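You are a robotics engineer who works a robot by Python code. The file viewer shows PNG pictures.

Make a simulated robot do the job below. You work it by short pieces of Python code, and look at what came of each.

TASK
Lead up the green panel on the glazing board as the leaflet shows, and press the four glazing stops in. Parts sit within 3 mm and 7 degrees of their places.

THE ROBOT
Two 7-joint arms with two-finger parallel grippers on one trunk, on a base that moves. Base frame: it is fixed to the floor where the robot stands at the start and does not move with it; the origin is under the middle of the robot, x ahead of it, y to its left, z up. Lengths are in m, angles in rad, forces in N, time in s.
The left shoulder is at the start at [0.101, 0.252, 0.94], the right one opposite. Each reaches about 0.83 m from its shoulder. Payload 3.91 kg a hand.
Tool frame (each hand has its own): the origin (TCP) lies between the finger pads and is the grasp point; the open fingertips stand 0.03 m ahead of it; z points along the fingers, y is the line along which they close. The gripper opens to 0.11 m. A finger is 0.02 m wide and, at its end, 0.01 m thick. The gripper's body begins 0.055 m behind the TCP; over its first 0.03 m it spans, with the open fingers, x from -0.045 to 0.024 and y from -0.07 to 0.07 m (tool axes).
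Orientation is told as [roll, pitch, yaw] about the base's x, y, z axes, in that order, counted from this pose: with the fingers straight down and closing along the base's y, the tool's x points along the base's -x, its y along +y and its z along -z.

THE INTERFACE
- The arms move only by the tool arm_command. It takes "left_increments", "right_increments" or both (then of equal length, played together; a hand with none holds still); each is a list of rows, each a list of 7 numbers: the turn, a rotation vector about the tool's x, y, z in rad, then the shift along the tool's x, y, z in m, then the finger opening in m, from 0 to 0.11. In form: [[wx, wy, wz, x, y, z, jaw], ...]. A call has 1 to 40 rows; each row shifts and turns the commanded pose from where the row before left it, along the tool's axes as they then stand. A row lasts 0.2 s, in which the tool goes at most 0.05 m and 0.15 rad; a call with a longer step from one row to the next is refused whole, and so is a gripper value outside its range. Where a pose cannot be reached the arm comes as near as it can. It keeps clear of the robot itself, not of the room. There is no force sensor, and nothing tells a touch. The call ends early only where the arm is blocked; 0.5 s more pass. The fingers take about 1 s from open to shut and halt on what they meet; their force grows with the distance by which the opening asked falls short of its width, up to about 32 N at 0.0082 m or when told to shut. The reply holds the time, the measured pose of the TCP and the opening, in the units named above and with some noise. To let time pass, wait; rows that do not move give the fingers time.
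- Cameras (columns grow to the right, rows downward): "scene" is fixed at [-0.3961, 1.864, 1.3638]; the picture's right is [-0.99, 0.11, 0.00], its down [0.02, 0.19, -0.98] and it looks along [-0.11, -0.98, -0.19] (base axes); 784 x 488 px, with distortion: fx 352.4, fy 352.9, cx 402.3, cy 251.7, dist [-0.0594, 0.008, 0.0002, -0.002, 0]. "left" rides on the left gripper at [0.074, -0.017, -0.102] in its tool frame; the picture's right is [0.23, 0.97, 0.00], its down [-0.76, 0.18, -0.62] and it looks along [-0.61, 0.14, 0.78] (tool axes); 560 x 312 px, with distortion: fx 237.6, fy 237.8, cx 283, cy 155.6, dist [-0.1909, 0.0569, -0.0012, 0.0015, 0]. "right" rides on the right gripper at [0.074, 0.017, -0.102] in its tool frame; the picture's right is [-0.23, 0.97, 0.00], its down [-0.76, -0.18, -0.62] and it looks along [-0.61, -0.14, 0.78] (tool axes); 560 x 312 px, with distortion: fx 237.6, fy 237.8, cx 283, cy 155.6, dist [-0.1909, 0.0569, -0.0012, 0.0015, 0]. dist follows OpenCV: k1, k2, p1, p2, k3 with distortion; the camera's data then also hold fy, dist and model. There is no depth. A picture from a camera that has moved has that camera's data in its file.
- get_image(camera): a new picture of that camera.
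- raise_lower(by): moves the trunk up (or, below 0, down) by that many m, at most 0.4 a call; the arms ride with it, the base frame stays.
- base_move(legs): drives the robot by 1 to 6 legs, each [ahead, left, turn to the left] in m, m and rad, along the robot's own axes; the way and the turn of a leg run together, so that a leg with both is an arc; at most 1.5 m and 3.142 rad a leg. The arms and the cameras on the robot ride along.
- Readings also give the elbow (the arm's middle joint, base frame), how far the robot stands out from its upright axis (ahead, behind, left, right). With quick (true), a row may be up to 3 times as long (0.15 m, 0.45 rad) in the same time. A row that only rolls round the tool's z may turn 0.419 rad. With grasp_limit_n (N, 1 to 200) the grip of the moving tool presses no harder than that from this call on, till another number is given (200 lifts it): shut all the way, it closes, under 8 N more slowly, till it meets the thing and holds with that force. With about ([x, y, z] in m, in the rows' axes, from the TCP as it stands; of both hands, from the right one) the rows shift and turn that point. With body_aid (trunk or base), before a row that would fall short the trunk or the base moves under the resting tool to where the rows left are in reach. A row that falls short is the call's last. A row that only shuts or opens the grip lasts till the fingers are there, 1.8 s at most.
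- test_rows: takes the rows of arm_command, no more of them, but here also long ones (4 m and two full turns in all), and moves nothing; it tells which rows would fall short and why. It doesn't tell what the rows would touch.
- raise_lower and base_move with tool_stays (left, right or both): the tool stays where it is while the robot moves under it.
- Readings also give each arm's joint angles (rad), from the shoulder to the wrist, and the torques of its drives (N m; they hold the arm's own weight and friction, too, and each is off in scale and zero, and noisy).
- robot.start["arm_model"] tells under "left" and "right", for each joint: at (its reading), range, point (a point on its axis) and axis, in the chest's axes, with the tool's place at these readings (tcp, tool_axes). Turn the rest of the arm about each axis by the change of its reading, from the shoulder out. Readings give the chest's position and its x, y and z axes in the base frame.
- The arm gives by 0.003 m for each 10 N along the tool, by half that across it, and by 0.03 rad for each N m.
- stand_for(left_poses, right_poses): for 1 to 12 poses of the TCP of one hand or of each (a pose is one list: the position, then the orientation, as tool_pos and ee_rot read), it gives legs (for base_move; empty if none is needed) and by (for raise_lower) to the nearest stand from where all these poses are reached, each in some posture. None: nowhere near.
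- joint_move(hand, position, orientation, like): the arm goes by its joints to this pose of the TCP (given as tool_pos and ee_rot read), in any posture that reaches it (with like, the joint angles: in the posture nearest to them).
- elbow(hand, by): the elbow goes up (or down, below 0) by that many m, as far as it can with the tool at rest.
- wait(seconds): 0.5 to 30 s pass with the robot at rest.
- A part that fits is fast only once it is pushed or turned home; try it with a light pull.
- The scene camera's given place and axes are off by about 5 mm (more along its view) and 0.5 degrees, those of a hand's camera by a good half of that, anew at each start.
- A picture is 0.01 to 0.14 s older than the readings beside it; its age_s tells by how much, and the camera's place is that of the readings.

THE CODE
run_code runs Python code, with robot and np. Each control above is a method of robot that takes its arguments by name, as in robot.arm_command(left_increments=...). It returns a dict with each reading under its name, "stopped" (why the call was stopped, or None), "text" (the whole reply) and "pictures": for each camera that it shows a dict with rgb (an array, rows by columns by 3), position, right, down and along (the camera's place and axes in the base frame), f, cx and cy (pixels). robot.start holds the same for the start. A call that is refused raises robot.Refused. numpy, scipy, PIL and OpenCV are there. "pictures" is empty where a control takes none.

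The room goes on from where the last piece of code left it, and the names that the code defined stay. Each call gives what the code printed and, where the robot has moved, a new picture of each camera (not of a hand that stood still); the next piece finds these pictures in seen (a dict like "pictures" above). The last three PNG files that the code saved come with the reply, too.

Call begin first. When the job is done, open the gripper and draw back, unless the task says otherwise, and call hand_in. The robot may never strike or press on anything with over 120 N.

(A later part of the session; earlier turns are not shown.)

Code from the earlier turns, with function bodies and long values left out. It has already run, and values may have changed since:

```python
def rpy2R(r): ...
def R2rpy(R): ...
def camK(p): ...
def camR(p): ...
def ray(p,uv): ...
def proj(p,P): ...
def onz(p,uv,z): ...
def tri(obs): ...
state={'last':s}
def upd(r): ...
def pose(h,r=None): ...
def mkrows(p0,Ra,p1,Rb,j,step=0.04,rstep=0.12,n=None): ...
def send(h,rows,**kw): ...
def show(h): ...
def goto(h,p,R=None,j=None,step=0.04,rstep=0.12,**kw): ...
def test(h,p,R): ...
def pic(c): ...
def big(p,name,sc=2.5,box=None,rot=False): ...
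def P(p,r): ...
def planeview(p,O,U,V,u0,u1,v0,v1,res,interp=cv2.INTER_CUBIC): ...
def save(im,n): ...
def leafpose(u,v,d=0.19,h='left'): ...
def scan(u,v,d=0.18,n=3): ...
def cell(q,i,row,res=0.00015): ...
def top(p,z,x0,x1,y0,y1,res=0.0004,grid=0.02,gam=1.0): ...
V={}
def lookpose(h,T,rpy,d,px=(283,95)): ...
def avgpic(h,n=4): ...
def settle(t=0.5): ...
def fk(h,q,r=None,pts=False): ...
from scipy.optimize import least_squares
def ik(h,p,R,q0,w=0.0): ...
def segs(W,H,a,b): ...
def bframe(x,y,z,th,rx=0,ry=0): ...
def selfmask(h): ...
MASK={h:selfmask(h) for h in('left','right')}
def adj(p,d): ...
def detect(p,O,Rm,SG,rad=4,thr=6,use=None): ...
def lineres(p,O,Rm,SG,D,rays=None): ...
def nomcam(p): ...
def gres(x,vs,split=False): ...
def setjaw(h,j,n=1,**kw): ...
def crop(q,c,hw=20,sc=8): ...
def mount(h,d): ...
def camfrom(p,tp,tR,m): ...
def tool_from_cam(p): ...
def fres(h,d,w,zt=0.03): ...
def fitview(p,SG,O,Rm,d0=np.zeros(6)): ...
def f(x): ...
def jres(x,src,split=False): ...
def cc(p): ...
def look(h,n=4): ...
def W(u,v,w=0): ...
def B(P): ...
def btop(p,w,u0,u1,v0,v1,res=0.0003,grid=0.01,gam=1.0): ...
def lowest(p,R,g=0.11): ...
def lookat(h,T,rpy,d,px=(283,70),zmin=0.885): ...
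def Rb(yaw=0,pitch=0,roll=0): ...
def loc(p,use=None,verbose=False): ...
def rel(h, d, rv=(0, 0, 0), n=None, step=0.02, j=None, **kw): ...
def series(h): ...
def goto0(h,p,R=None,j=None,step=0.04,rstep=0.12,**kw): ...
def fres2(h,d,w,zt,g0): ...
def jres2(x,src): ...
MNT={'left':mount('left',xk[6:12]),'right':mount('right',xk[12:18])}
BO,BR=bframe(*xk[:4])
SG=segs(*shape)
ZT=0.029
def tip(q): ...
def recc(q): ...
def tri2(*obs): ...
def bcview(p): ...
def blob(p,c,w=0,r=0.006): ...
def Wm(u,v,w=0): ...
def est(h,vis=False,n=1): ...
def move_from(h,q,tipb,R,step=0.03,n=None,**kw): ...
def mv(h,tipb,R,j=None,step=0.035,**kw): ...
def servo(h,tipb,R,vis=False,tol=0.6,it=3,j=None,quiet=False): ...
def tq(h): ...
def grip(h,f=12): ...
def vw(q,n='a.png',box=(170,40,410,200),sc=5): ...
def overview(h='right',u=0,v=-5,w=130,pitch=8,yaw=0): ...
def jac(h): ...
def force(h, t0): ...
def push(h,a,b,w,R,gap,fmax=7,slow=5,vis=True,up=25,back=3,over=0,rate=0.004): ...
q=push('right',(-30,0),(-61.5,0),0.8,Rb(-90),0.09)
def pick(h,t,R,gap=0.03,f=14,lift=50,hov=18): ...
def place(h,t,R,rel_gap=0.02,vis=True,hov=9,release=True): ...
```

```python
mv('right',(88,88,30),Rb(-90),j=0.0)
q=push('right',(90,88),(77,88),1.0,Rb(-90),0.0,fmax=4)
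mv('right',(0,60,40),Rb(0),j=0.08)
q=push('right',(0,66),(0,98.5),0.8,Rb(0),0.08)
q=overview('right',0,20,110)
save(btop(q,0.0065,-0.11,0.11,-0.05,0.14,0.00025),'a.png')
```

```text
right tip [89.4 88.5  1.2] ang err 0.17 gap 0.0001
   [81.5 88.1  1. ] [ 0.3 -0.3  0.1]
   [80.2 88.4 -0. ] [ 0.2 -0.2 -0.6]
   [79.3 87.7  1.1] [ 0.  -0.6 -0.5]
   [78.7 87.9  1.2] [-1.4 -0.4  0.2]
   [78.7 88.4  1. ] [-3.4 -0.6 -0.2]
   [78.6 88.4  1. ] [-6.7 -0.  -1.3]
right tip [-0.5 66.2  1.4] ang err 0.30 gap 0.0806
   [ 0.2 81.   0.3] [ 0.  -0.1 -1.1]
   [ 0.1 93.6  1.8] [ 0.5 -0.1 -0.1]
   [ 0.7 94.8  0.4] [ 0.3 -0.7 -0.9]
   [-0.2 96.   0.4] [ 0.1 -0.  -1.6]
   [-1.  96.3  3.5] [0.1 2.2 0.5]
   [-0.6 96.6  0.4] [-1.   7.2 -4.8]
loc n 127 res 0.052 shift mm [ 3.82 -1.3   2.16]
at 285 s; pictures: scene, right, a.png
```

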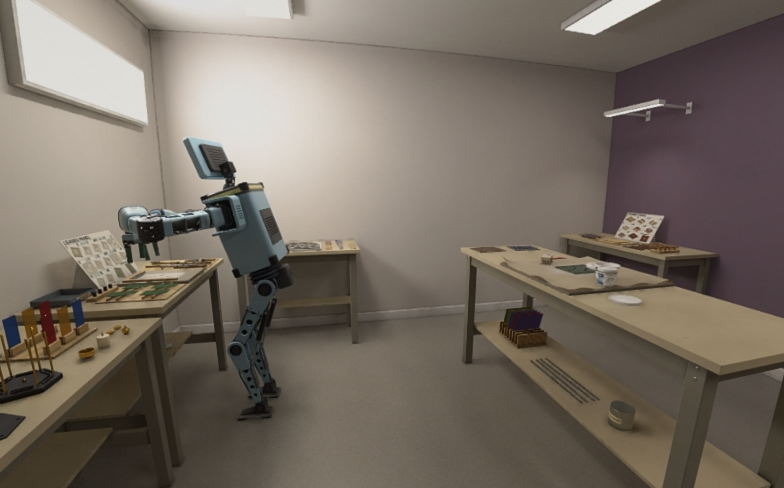

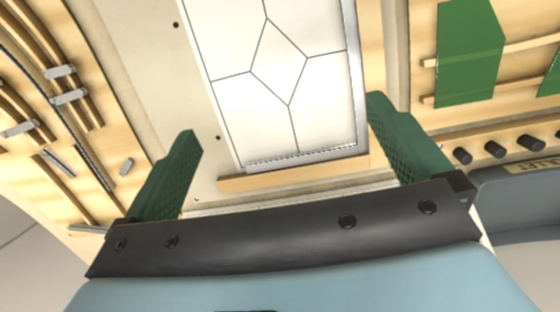

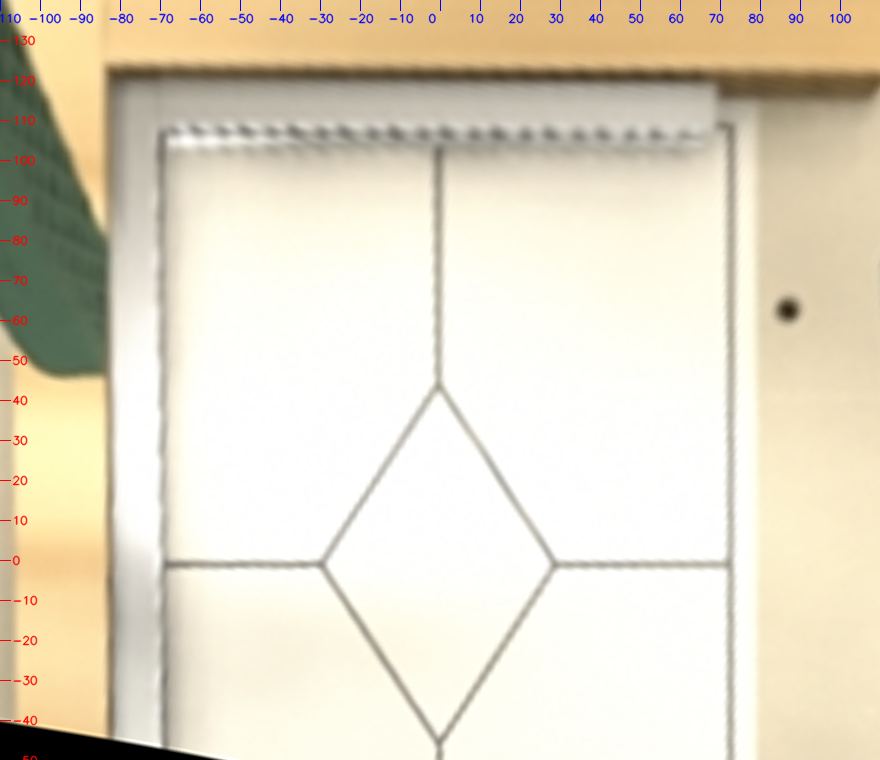

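```python
USE=[0,3,4,5,6,7,8,9,10,11];HUSE=[0,1,2,3]
HOLES=np.array([(-0.040,-0.12685),(0.040,-0.12685),(0.08985,-0.065),(0.08985,0.065)])
def loc(p,use=None,verbose=False):
    use=USE if use is None else use
    d=np.zeros(6);HP=[]
    for i in HUSE:
        uv=proj(p,W(*HOLES[i]))[0]
        if not np.isfinite(uv).all() or not(10<uv[0]<550 and 10<uv[1]<300) or MASK[p['hand']][int(uv[1]),int(uv[0])]: continue
        b=blob(p,HOLES[i])
        if b is not None and 0.004<b[2]<0.0068: HP.append((W(*HOLES[i]),proj(p,W(*b[:2]))[0]))
    for rad in (3,1.5):
        D=detect(adj(p,d),BO,BR,SG,rad,use=use) if len(use) else []
        if len(D)<12 and not HP: return None
        if len(D)>=12: rc=ray(p,D[:,1:])@camR(p)
        def f(d):
            q=adj(p,d);out=[d[:3]/0.0007*0.3,d[3:]/0.0012*0.3]
            if len(D)>=12: out.append(lineres(q,BO,BR,SG,D,rc@camR(q).T))
            for X,uv in HP: out.append((proj(q,X)[0]-uv)*2)
            return np.concatenate(out)
        o=least_squares(f,d,loss='soft_l1',f_scale=0.3,x_scale=0.003);d=o.x
    q=adj(p,d);m=MNT[p['hand']];q['tR']=camR(q)@m[1].T;q['tp']=q['position']-q['tR']@m[0]
    q['nD']=len(D);q['res']=np.median(np.abs(o.fun[6:]))
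    if verbose:print('loc n',len(D),'holes',len(HP),'res %.3f'%q['res'],'shift mm',((q['tp']-p['tp'])@BR*1000).round(2))
    if np.linalg.norm(q['tp']-p['tp'])>0.003: return None
    return q
q=loc(look('right'),verbose=True);V['o1']=q
mv('right',(230,-60,150),Rb(0))
RL=Rb(0,0,-90);RR=Rb(0,0,90);print(RL[:,2]@BR,RR[:,2]@BR,RL[:,0]@BR,RR[:,0]@BR)
HO=np.array([50,-70,200.])
print(test('left',Wm(*HO)-RL[:,2]*ZT,RL))
print(test('right',Wm(*(HO+[40,25,0]))-RR[:,2]*ZT,RR))
mv('left',(-217,-103,60),Rb(0),j=0.09);settle();V['g4']=look('left')
mv('left',(-217,-103,20),Rb(0));settle();V['g5']=look('left')
save(np.hstack([btop(V[k],0.0,-0.27,-0.16,-0.18,-0.04,0.0002) for k in('g4','g5')]),'a.png')
```

```text
loc n 121 holes 2 res 0.027 shift mm [ 1.32 -0.12  0.52]
[ 1. -0. -0.] [-1.  0. -0.] [ 0. -1.  0.] [ 0. -1.  0.]
every row is in reach
every row is in reach
at 291 s; pictures: scene, right, left, a.png
```

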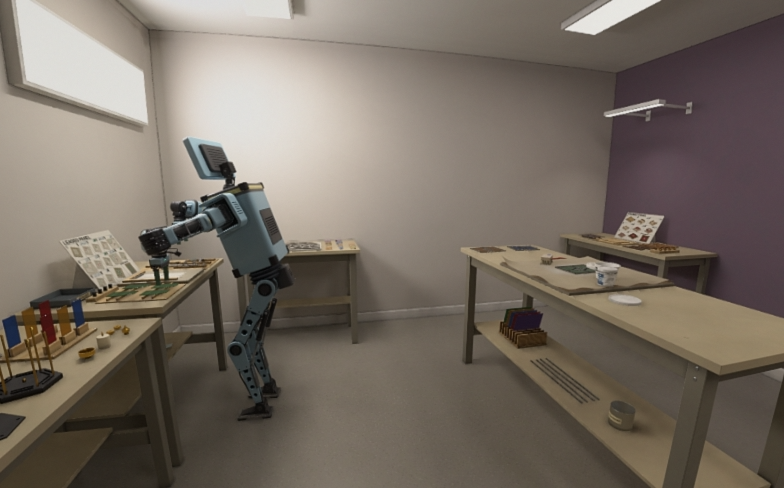

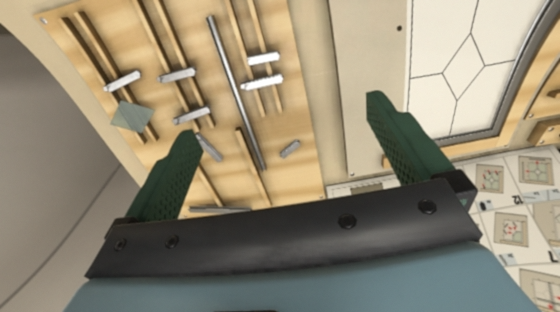

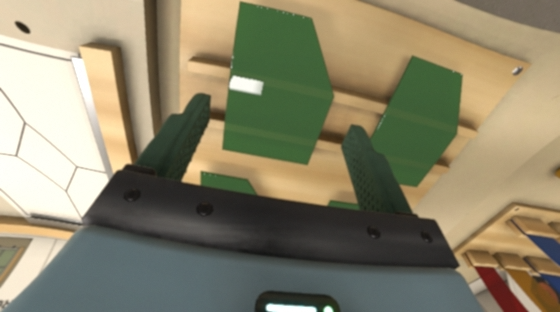

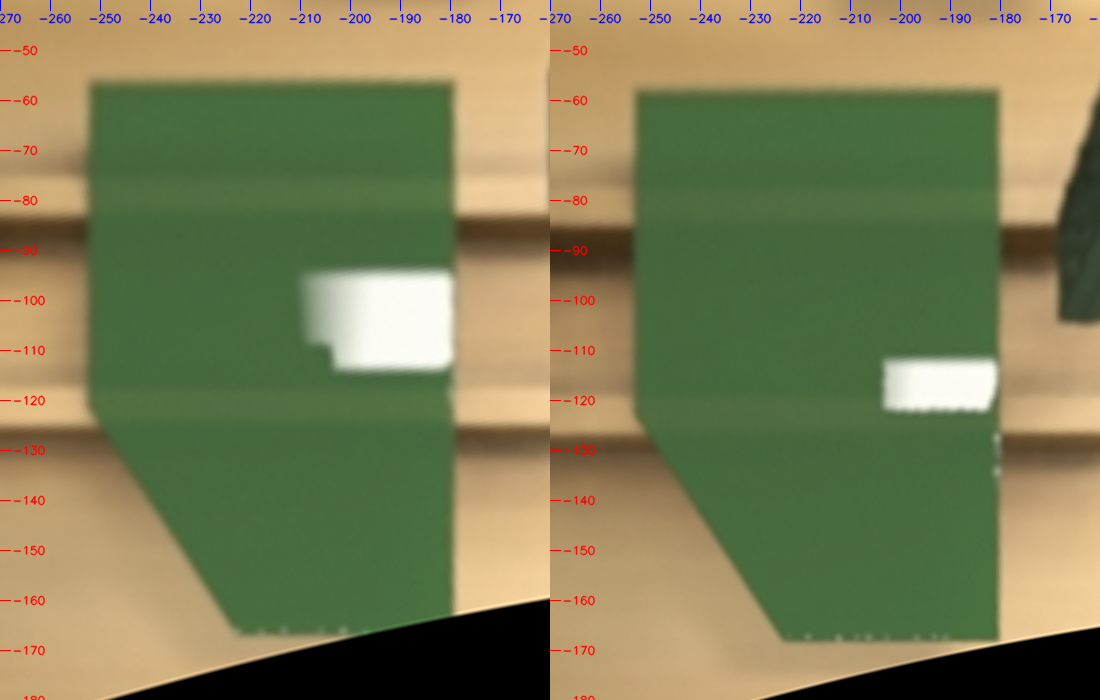

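```python
pick('left',(-216.5,-102,-5),Rb(0),gap=0.09,f=12,lift=60)
q=look('left');V['hg']=q;print(tip(q))
vw(state['gq'],'a.png',box=(130,0,430,200),sc=3);vw(q,'b.png',box=(130,0,430,200),sc=3)
```

```text
left tip [-216.6 -102.4   -5.5] ang err 0.32 gap 0.0899
F [ 0.5 -0.1  0. ]
gap 0.0717
gripped at [-217.1 -102.1   -4.7]
gap 0.0717
[-218.3199 -101.7786   55.8736]
at 299 s; pictures: scene, left, a.png, b.png
```

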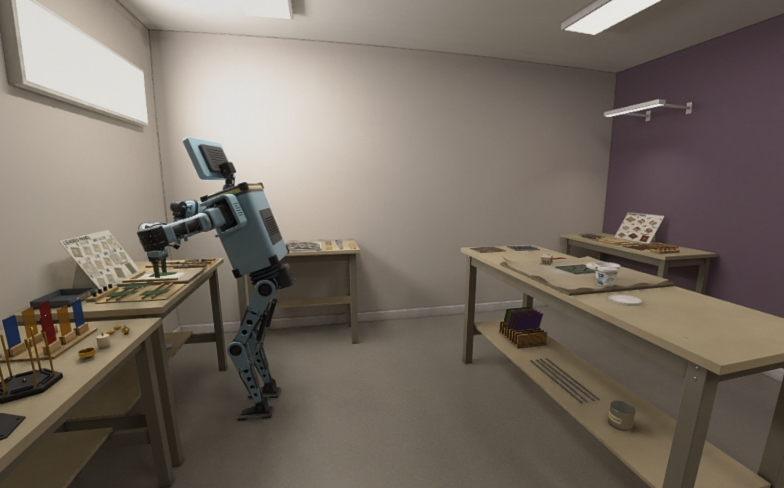

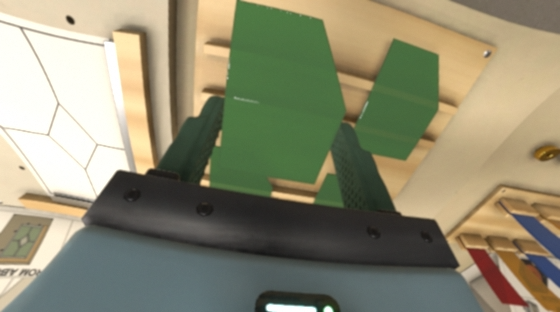

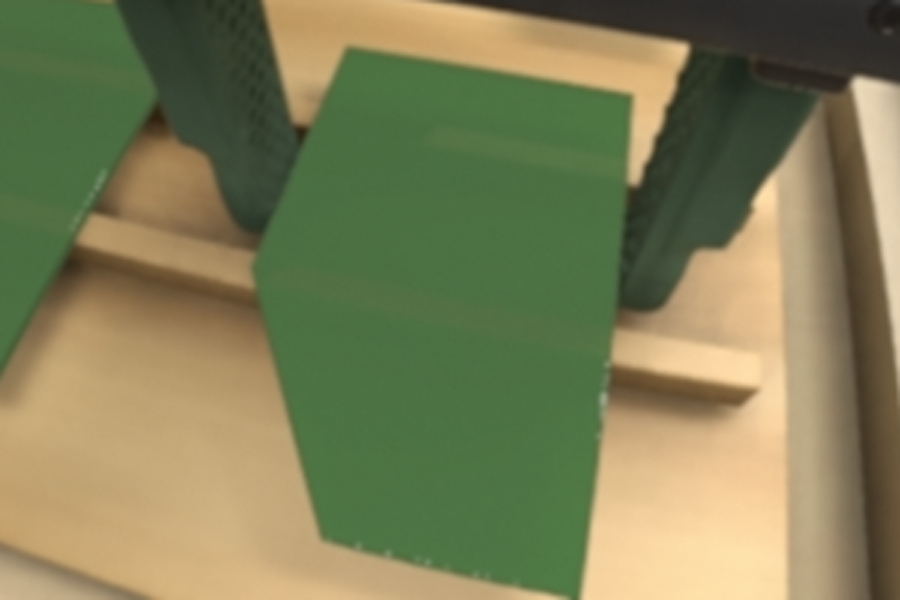

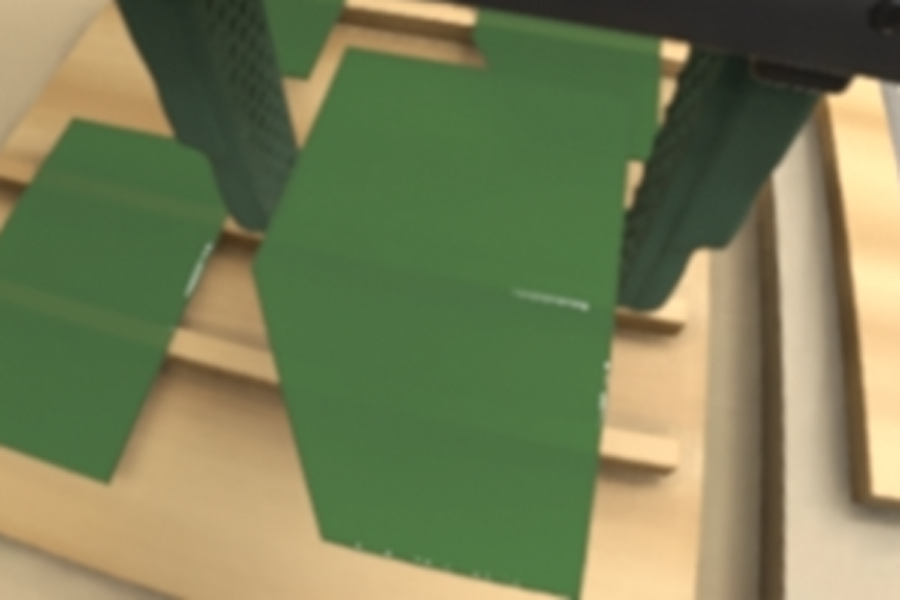

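```python
HO=np.array([30,-70,160.])
mv('left',(-150,-80,150),Rb(0))
print(test('left',Wm(*HO)-RL[:,2]*ZT,RL))
mv('left',HO,RL,step=0.025)
ql=servo('left',HO,RL);show('left')
print(test('right',Wm(*(HO+[60,25,0]))-RR[:,2]*ZT,RR))
mv('right',HO+[80,25,0],RR,j=0.095)
qr=servo('right',HO+[40,25,0],RR);show('right')
ql=look('left');qr=look('right')
vw(ql,'a.png',box=(130,0,430,200),sc=3);vw(qr,'b.png',box=(130,0,430,200),sc=4)
print(test('right',Wm(*(HO+[-8,25,0]))-RR[:,2]*ZT,RR))
```

```text
every row is in reach
left tip [ 29.8 -68.6 160.6] ang err 0.38 gap 0.0717
left [ 0.6608 -0.1639  1.0193] [-89.7   0.3   6.5] gap 0.0717 q [0.824, 0.717, -0.833, 1.993, 2.138, -0.578, 0.344]
every row is in reach
right tip [ 71.7 -44.9 159.5] ang err 0.25 gap 0.0949
right [ 0.6966 -0.2597  1.0188] [90.1  0.2  6.5] gap 0.0949 q [0.888, 0.585, -0.703, 1.703, -0.894, 1.026, -2.902]
every row is in reach
at 311 s; pictures: scene, right, left, a.png, b.png
```

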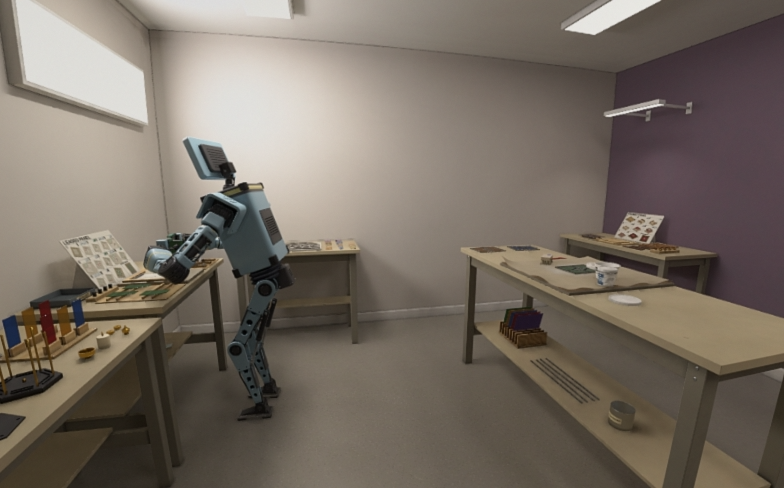

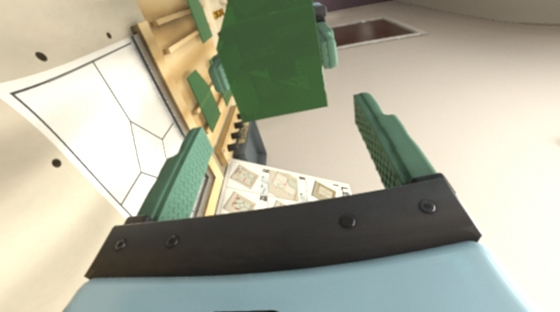

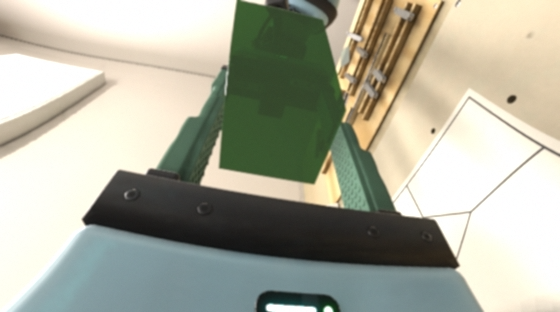

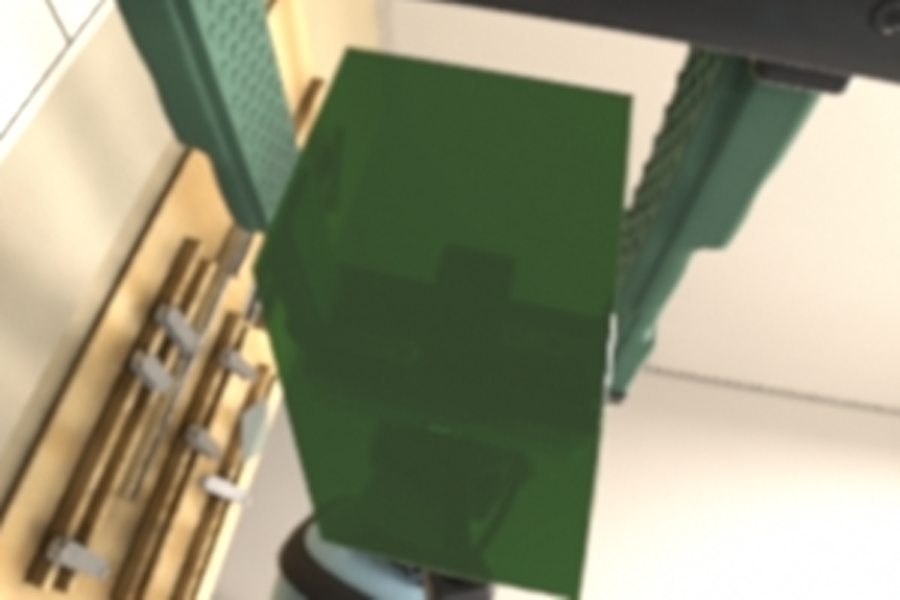

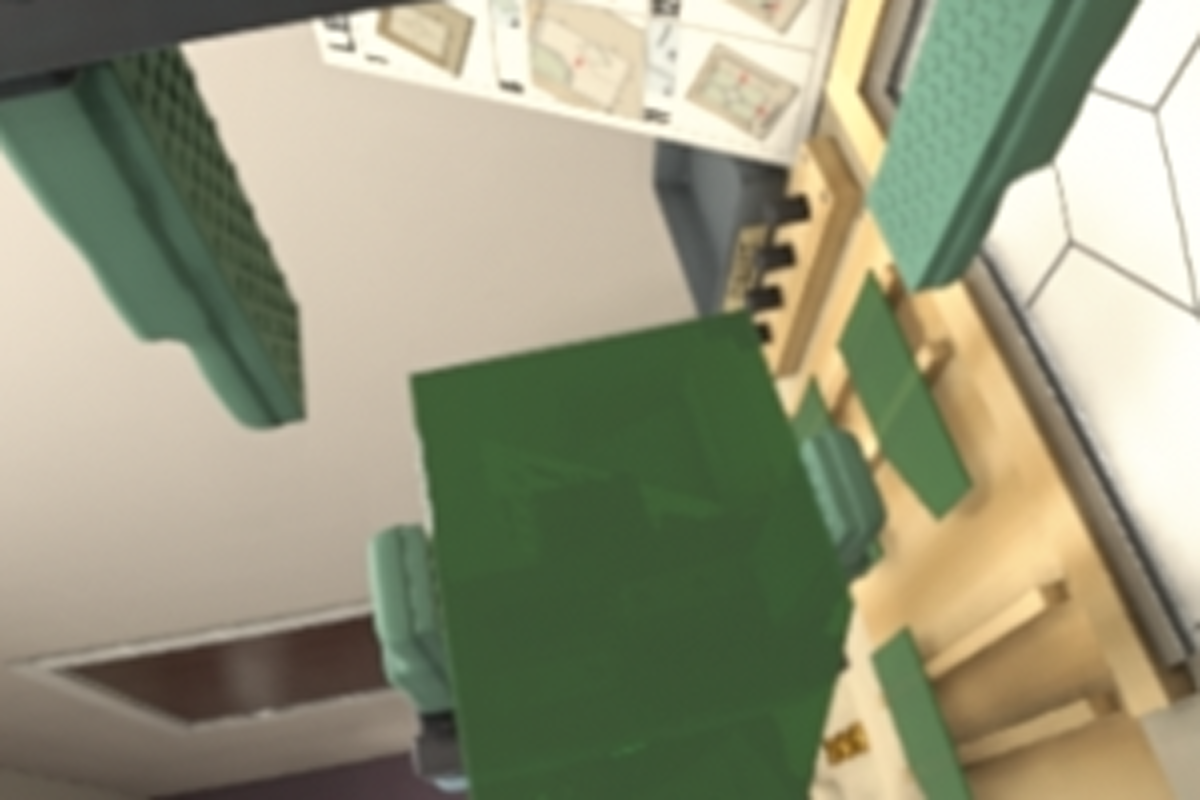

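```python
def unbig(xy,box,sc): 
    xy=np.array(xy,float);return np.array([box[2]-xy[...,0]/sc-0.5,box[3]-xy[...,1]/sc-0.5]).T
def ontool(q,uv,z):
    d=ray(q,uv)@q['tR'];o=(q['position']-q['tp'])@q['tR']
    return (o+d*((z/1000-o[2])/d[:,2])[:,None])*1000
print(state['last']['left_elbow'],state['last']['right_elbow'],B(state['last']['left_elbow']))
bx=(130,0,430,200)
for z in (22,23,24,25):
    X=ontool(ql,unbig([(347,48),(632,96),(253,268),(321,539),(580,600)],bx,3),z);print('L',z,X[:,:2].round(1).tolist(),np.linalg.norm(X[0]-X[1]).round(2))
for z in (72,74,76,78):
    X=ontool(qr,unbig([(411,375),(746,310),(852,600)],bx,4),z);print('R',z,X[:,:2].round(1).tolist(),np.linalg.norm(X[0]-X[1]).round(2))
print(tip(ql),tip(qr))
X,e=tri([(ql,unbig([(632,96)],bx,3)[0]),(qr,unbig([(411,375)],bx,4)[0])]);print(B(X)*1000,e)
X,e=tri([(ql,unbig([(347,48)],bx,3)[0]),(qr,unbig([(746,310)],bx,4)[0])]);print(B(X)*1000,e)
X,e=tri([(ql,unbig([(253,268)],bx,3)[0]),(qr,unbig([(852,600)],bx,4)[0])]);print(B(X)*1000,e)
```

```text
[0.4345, 0.2555, 0.9836] [0.4643, -0.6221, 0.9776] [-0.4402 -0.2484  0.1243]
L 22 [[-42.7, 36.2], [-43.0, -35.7], [21.1, 36.0], [66.3, 7.0], [66.3, -36.1]] 71.94
L 23 [[-43.6, 36.6], [-44.0, -35.9], [20.7, 36.4], [66.2, 7.1], [66.2, -36.3]] 72.51
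L 24 [[-44.6, 37.0], [-44.9, -36.0], [20.3, 36.8], [66.1, 7.3], [66.1, -36.5]] 73.07
L 25 [[-45.5, 37.4], [-45.8, -36.2], [19.8, 37.2], [66.0, 7.5], [66.0, -36.6]] 73.63
R 72 [[-17.9, 35.9], [-17.1, -35.0], [45.3, -34.8]] 70.9
R 74 [[-18.9, 36.1], [-18.2, -35.6], [44.9, -35.4]] 71.72
R 76 [[-20.0, 36.2], [-19.3, -36.3], [44.6, -36.1]] 72.54
R 78 [[-21.1, 36.4], [-20.3, -36.9], [44.2, -36.7]] 73.36
[ 31.3006 -69.7907 160.6537] [ 71.7266 -44.8824 159.5226]
[ 25.6398 -25.3709 196.0686] [array([0.4, 0.1]), array([ 0.3, -0.1])]
[ 25.3471 -26.1793 123.6437] [array([ 0.1, -0. ]), array([0.1, 0. ])]
[ 26.2245 -90.0725 124.0761] [array([-0.3,  0.2]), array([-0.2, -0.1])]
at 311 s; pictures: none, as the robot has not moved
```

```python
servo('right',(40,-44.5,160),RR,it=2)
qr=servo('right',(22.5,-44.5,160),RR,it=3)
qr=look('right');ql=look('left');print(tip(ql),tip(qr))
vw(ql,'a.png',box=(130,0,430,200),sc=3);vw(qr,'b.png',box=(130,0,430,200),sc=4)
```

```text
right tip [ 39.7 -45.5 158.5] ang err 0.29 gap 0.0949
right tip [ 22.9 -44.8 158.9] ang err 0.49 gap 0.0949
[ 31.2018 -69.779  160.611 ] [ 22.8882 -44.8429 158.9172]
at 315 s; pictures: scene, right, a.png, b.png
```

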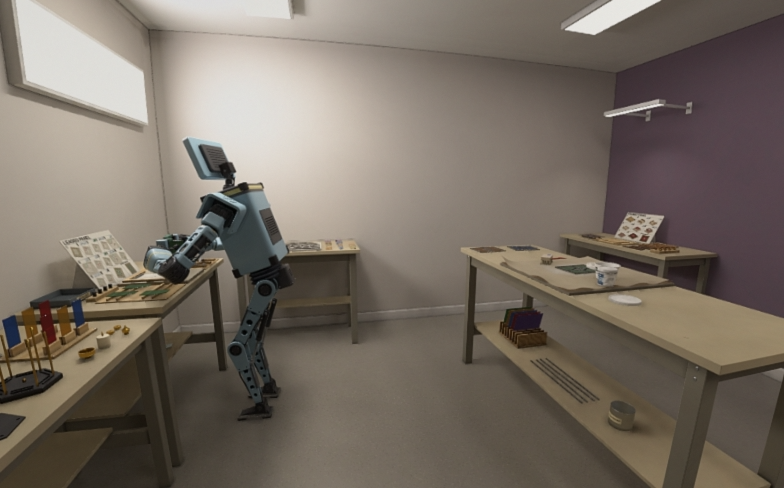

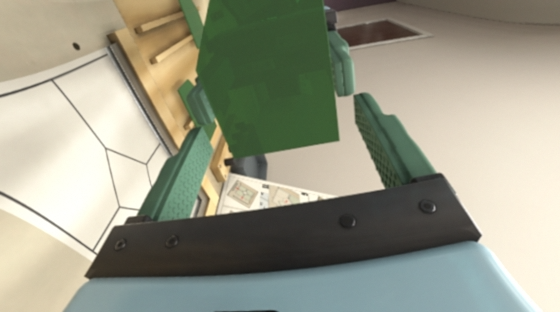

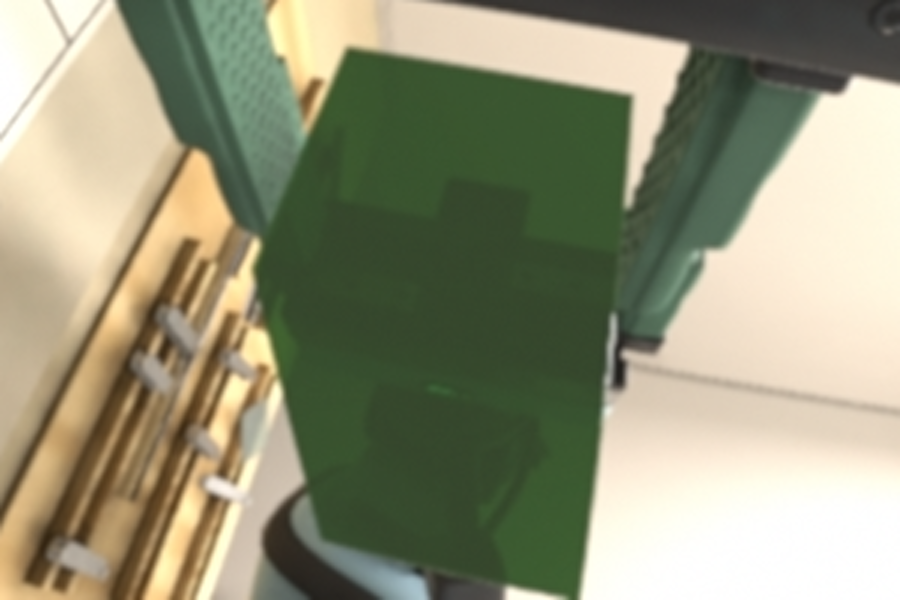

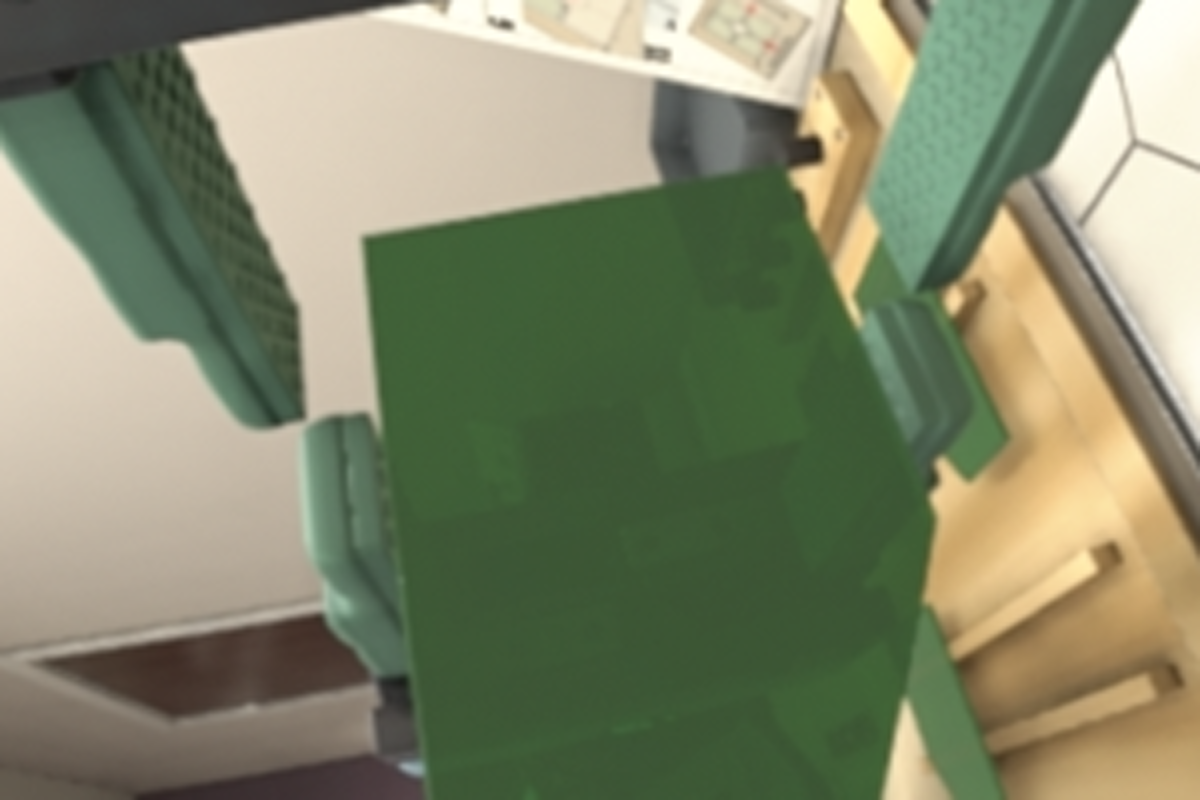

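```python
for z in (23,24,25,26,27):
    X=ontool(qr,unbig([(362,237),(780,165),(935,520)],bx,4),z);print('R',z,X[:,:2].round(1).tolist(),np.linalg.norm(X[0]-X[1]).round(2))
X,e=tri([(ql,unbig([(632,96)],bx,3)[0]),(qr,unbig([(362,237)],bx,4)[0])]);print(B(X)*1000,e)
X,e=tri([(ql,unbig([(347,48)],bx,3)[0]),(qr,unbig([(780,165)],bx,4)[0])]);print(B(X)*1000,e)
X,e=tri([(ql,unbig([(253,268)],bx,3)[0]),(qr,unbig([(935,520)],bx,4)[0])]);print(B(X)*1000,e)
print(BR.T@ql['tR'],'\n',BR.T@qr['tR'])
```

```text
R 23 [[-17.6, 36.6], [-16.7, -34.1], [46.9, -33.9]] 70.67
R 24 [[-18.4, 36.7], [-17.4, -34.6], [46.6, -34.4]] 71.24
R 25 [[-19.1, 36.8], [-18.1, -35.0], [46.4, -34.8]] 71.81
R 26 [[-19.9, 36.9], [-18.9, -35.4], [46.2, -35.3]] 72.38
R 27 [[-20.6, 37.1], [-19.6, -35.9], [45.9, -35.7]] 72.95
[ 25.8268 -25.0881 196.0701] [array([0.4, 0.1]), array([ 0.4, -0.1])]
[ 25.6921 -25.7677 123.3964] [array([ 0.1, -0. ]), array([0.2, 0. ])]
[ 25.8166 -90.6829 123.8151] [array([ 0.5, -0.4]), array([0.6, 0.4])]
[[ 0.0013 -0.0039  1.    ]
 [-1.     -0.0053  0.0012]
 [ 0.0053 -1.     -0.0039]] 
 [[ 0.0051 -0.0062 -1.    ]
 [-1.      0.0028 -0.0051]
 [ 0.0029  1.     -0.0062]]
at 315 s; pictures: none, as the robot has not moved
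```

```python
rel('right',BR@np.array([-0.001,0,0.001]));q=est('right');print(tip(q))
t0=tq('right');grip('right',12);print(force('right',t0))
g=state['last']['right_finger_gap']
if 0.069<g<0.074:
    setjaw('left',0.095);rel('left',BR@np.array([-0.02,0,0]),step=0.01);rel('left',BR@np.array([-0.08,0,0.01]))
qr=look('right');vw(qr,'b.png',box=(130,0,430,200),sc=4);print(state['last']['right_finger_gap'])
```

```text
[ 21.6789 -45.2907 161.1538]
gap 0.0718
[ 1.3 -0.2  0.4]
0.0718
at 321 s; pictures: scene, right, left, b.png
```

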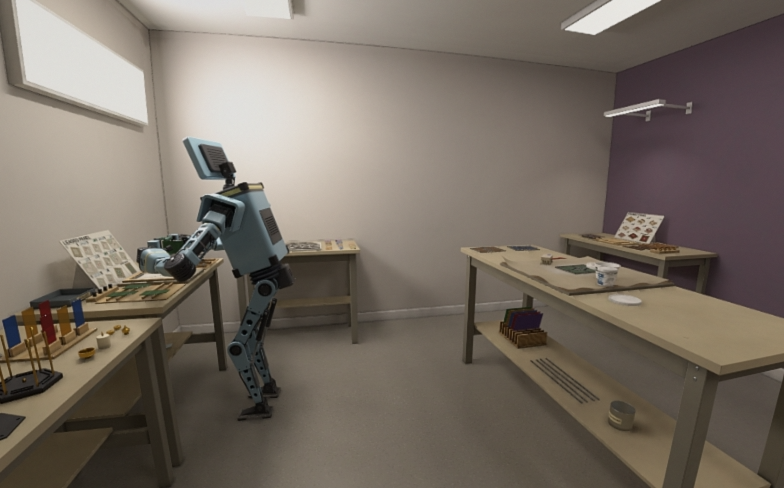

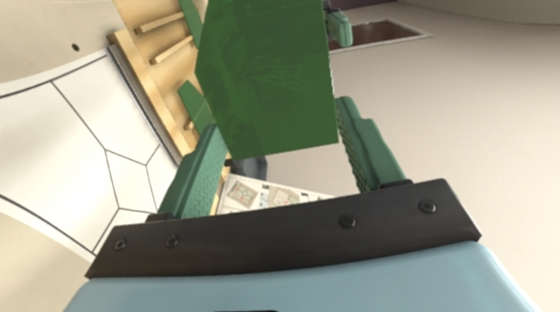

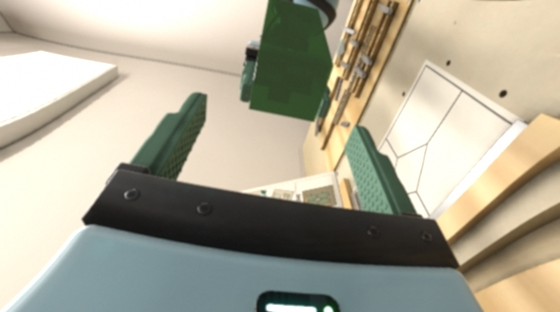

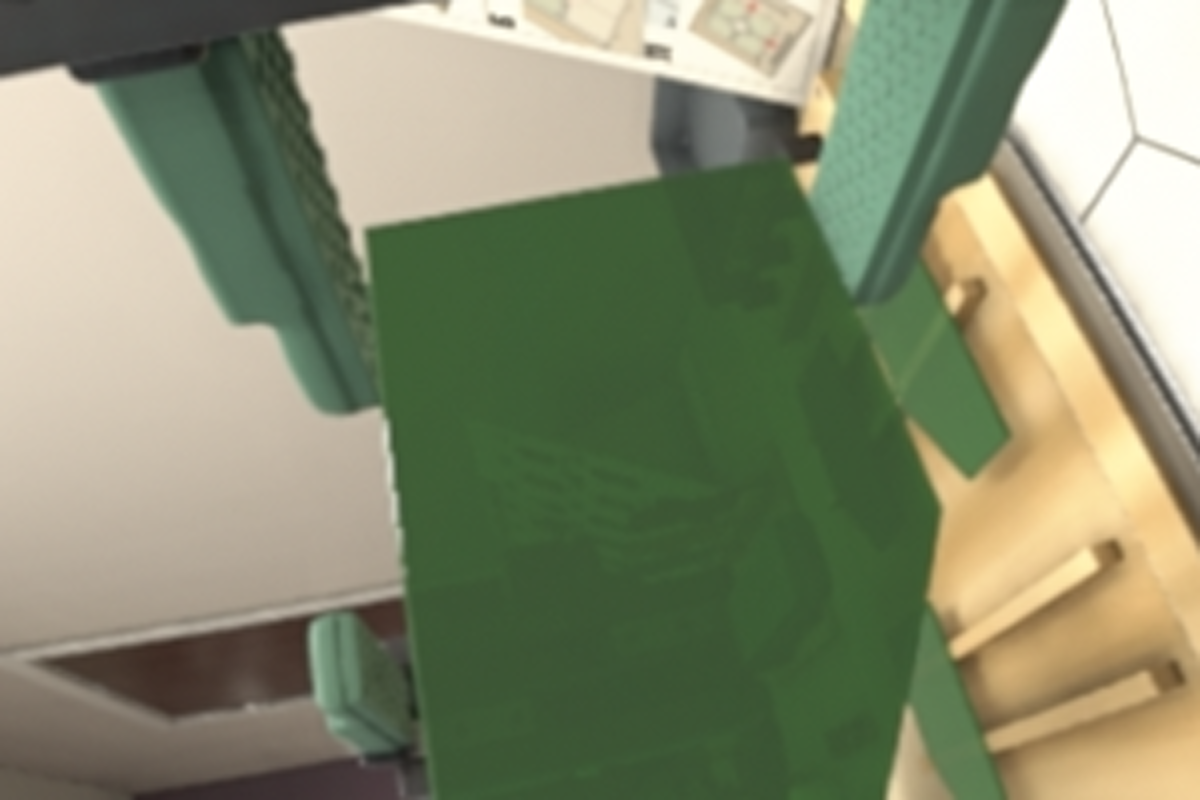

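```python
mv('left',(-220,-60,170),Rb(0),j=0.11)
mv('right',(20,-30,120),Rb(0),step=0.02)
q=servo('right',(-14,72,25),Rb(0),vis=True)
for z in (24,25,26):
    X=ontool(qr,unbig([(365,229),(788,157),(942,510)],bx,4),z);print('R',z,X[:,:2].round(1).tolist(),np.linalg.norm(X[0]-X[1]).round(2))
vw(look('right'),'b.png',box=bx,sc=4)
```

```text
right tip [-14.5  72.7  25.3] ang err 0.27 gap 0.0718
R 24 [[-19.9, 36.1], [-18.8, -36.6], [45.6, -35.9]] 72.63
R 25 [[-20.6, 36.2], [-19.5, -37.0], [45.4, -36.4]] 73.21
R 26 [[-21.4, 36.3], [-20.3, -37.5], [45.1, -36.8]] 73.79
at 332 s; pictures: scene, right, left, b.png
```

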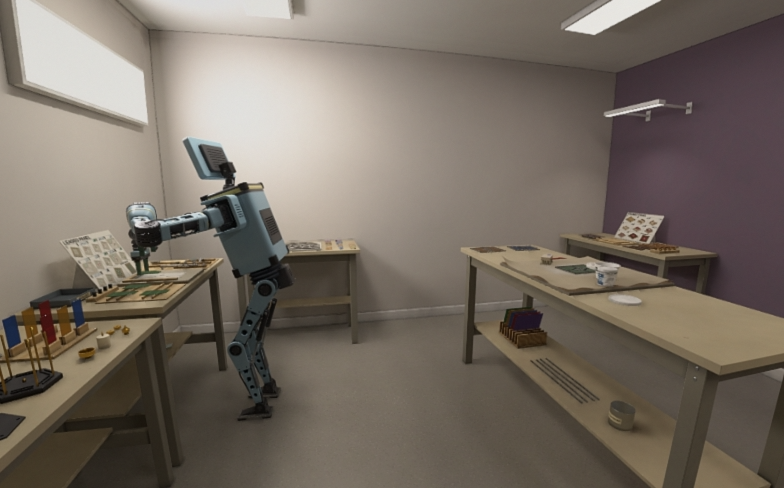

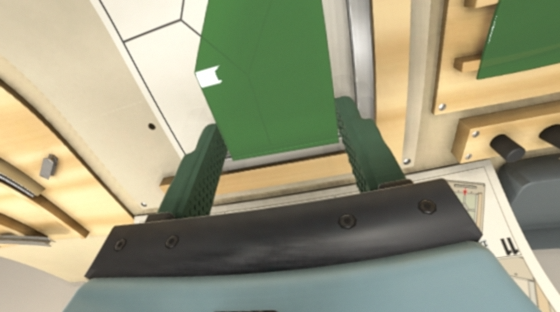

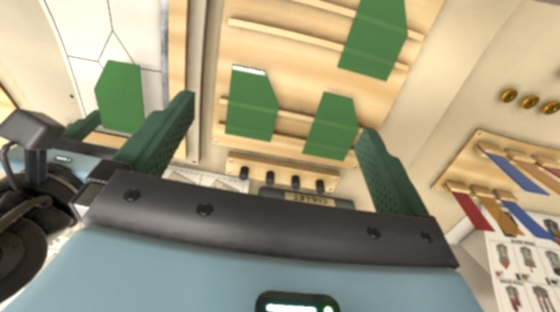

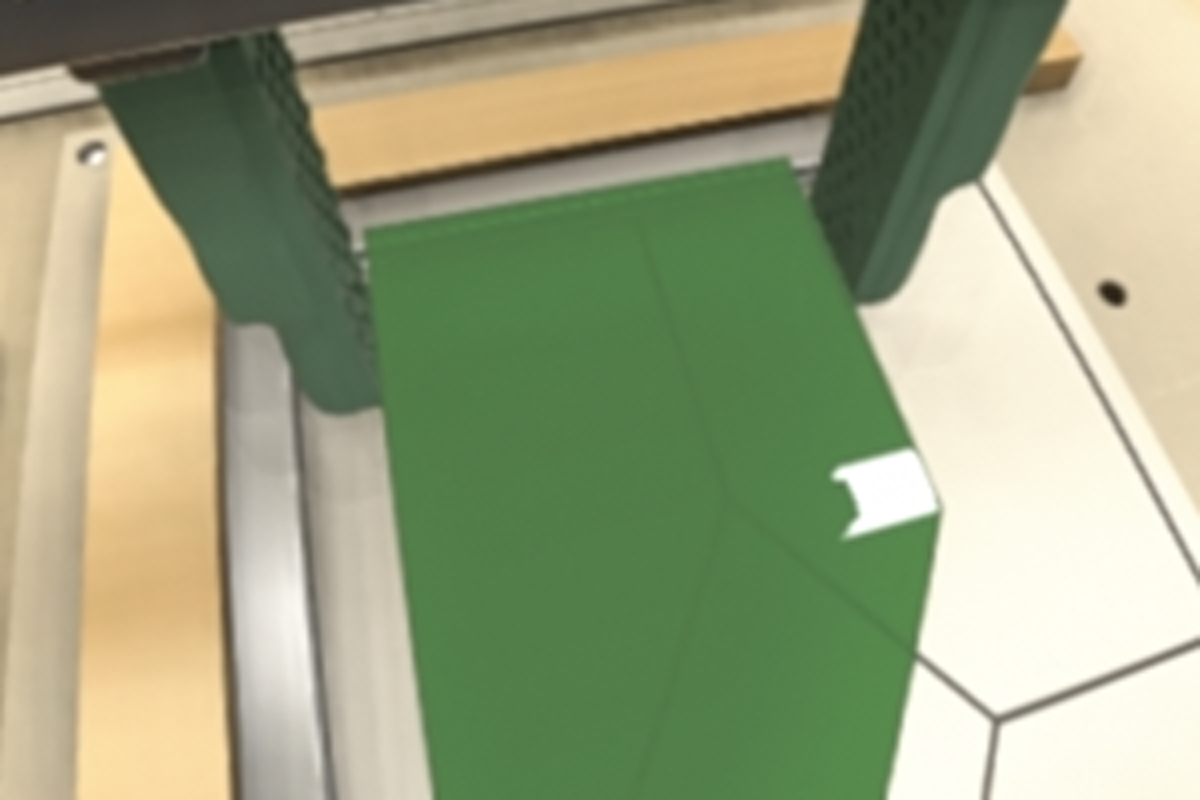

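```python
mv('left',(-260,-60,170),Rb(0))
place('right',(-14,72,0.0),Rb(0),rel_gap=0.08)
q=overview('right',-10,10,100)
save(btop(q,0.003,-0.11,0.11,-0.05,0.14,0.00025),'a.png')
```

```text
right tip [-14.   72.    9.6] ang err 0.24 gap 0.0718
[-14.   72.6   2.1] [ 0.2 -0.6  1.5]
[-14.   71.8   0.1] [-0.1 -0.3 -0.1]
loc n 121 holes 2 res 0.032 shift mm [ 0.5   0.15 -0.06]
at 339 s; pictures: scene, right, left, a.png
```

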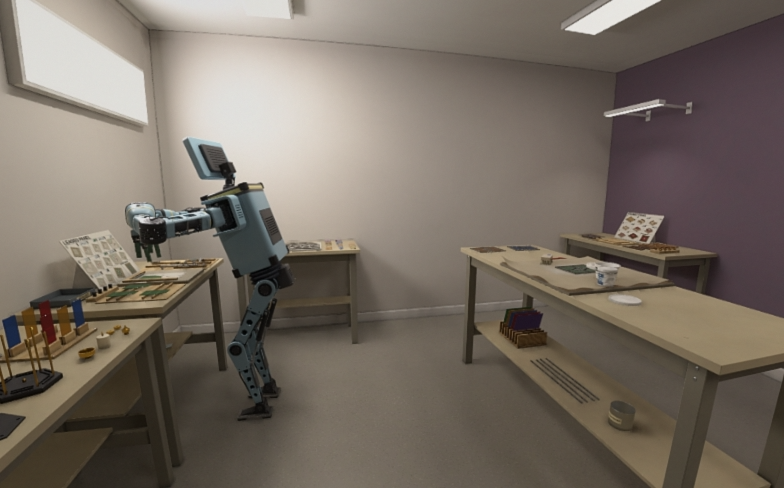

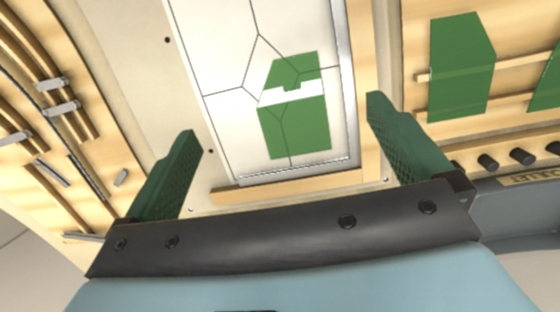

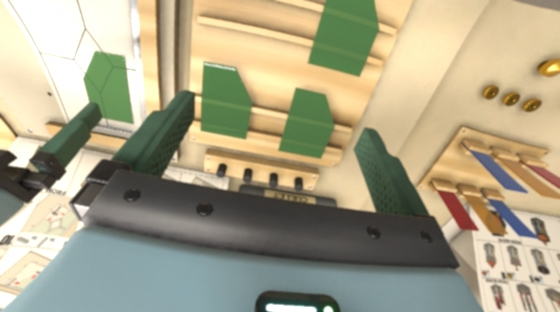

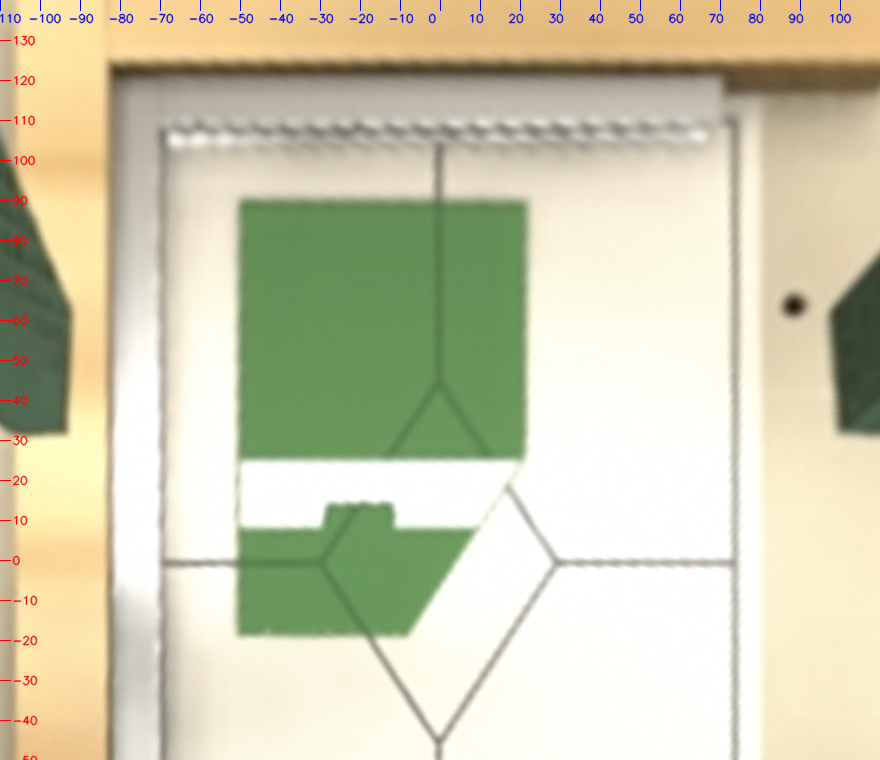

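```python
mv('right',(40,52,50),Rb(-90),j=0.035)
q=push('right',(38,52),(7.5,52),0.4,Rb(-90),0.035,fmax=4,slow=9)
save(btop(q,0.003,-0.11,0.05,-0.04,0.13,0.0002),'a.png')
```

```text
right tip [37.7 51.9  0.6] ang err 0.23 gap 0.0347
   [22.7 51.4  0.3] [ 0.1 -0.1  0.3]
   [16.3 51.7  0.4] [ 0.2 -0.3  1.1]
   [15.4 51.8  0.4] [ 0.2 -0.2  0.5]
   [13.5 52.6  0.6] [ 0.  -0.4  0.3]
   [12.8 52.6  0.5] [-0.4 -0.1 -0.1]
   [11.4 52.1  0.1] [-1.9  0.1 -2. ]
   [ 7.9 51.6  0.1] [-1.5  0.  -0.4]
   [ 8.  51.6  0. ] [-0.7 -0.1 -0.4]
   [ 8.1 52.5  1.1] [-2.5 -0.9  0.2]
   [ 8.2 52.   0.4] [-3.1 -1.3 -1.1]
   [ 8.  52.1  0.5] [-4.1 -0.9 -0.5]
at 354 s; pictures: scene, right, a.png
```

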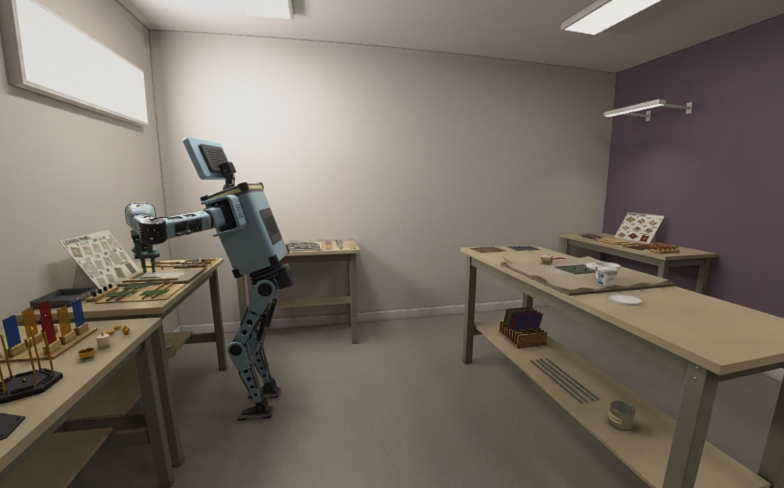

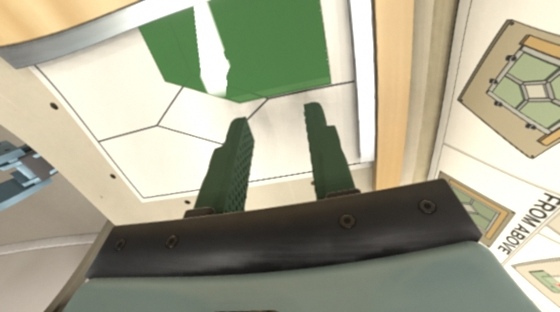

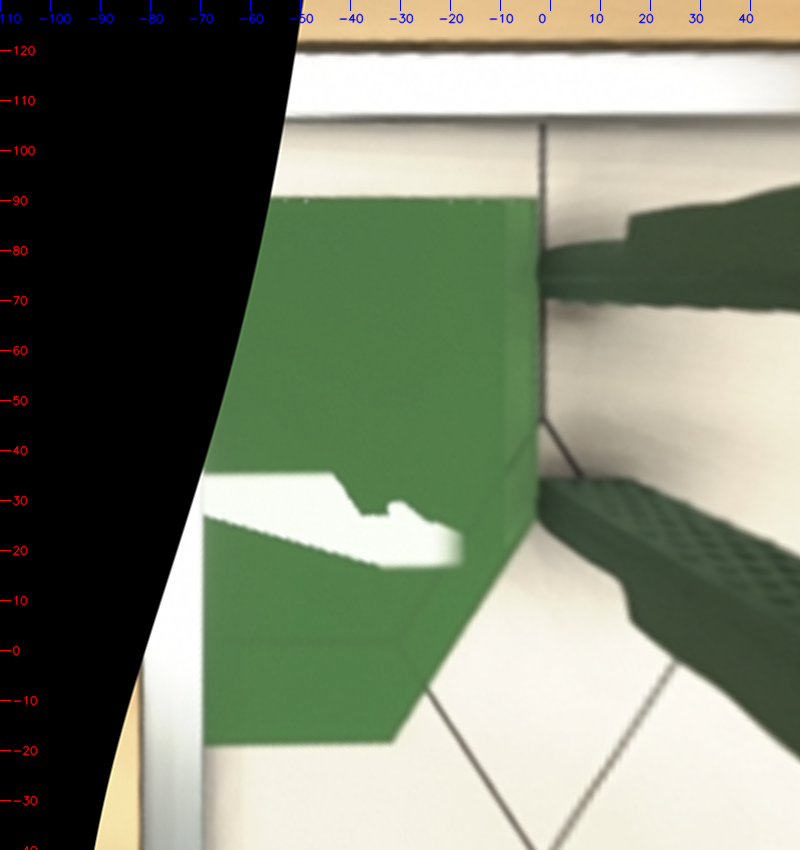

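```python
USE=[0,3,5,6,8,10,11]
mv('right',(-46,-35,40),Rb(0),j=0.004)
q=push('right',(-46,-34),(-46,-6.5),0.4,Rb(0),0.004,fmax=4.5,slow=9)
q=overview('right',-20,20,80)
save(btop(q,0.003,-0.1,0.04,-0.03,0.135,0.0002),'a.png')
```

```text
right tip [-45.8 -33.9   0. ] ang err 0.32 gap 0.0029
   [-46.  -19.5   1.4] [ 0.2  0.6 -0.6]
   [-46.8 -15.1   0.7] [ 0.2  0.3 -1. ]
   [-45.6 -14.6   0.5] [ 0.1  0.3 -0.5]
   [-46.1 -12.3   0.7] [ 0.2  0.3 -0.2]
   [-45.9 -11.3   0.5] [ 0.2  0.4 -0.3]
   [-45.4  -9.8   0.7] [ 0.1  0.3 -1.5]
   [-46.4  -8.    0.5] [ 0.1  0.5 -1. ]
   [-46.6  -7.7   0.4] [-0.8  4.4 -0.3]
   [-46.5  -7.5   0.3] [1.7 5.9 0.1]
loc n 83 holes 1 res 0.032 shift mm [0.48 0.2  0.57]
at 369 s; pictures: scene, right, a.png
```

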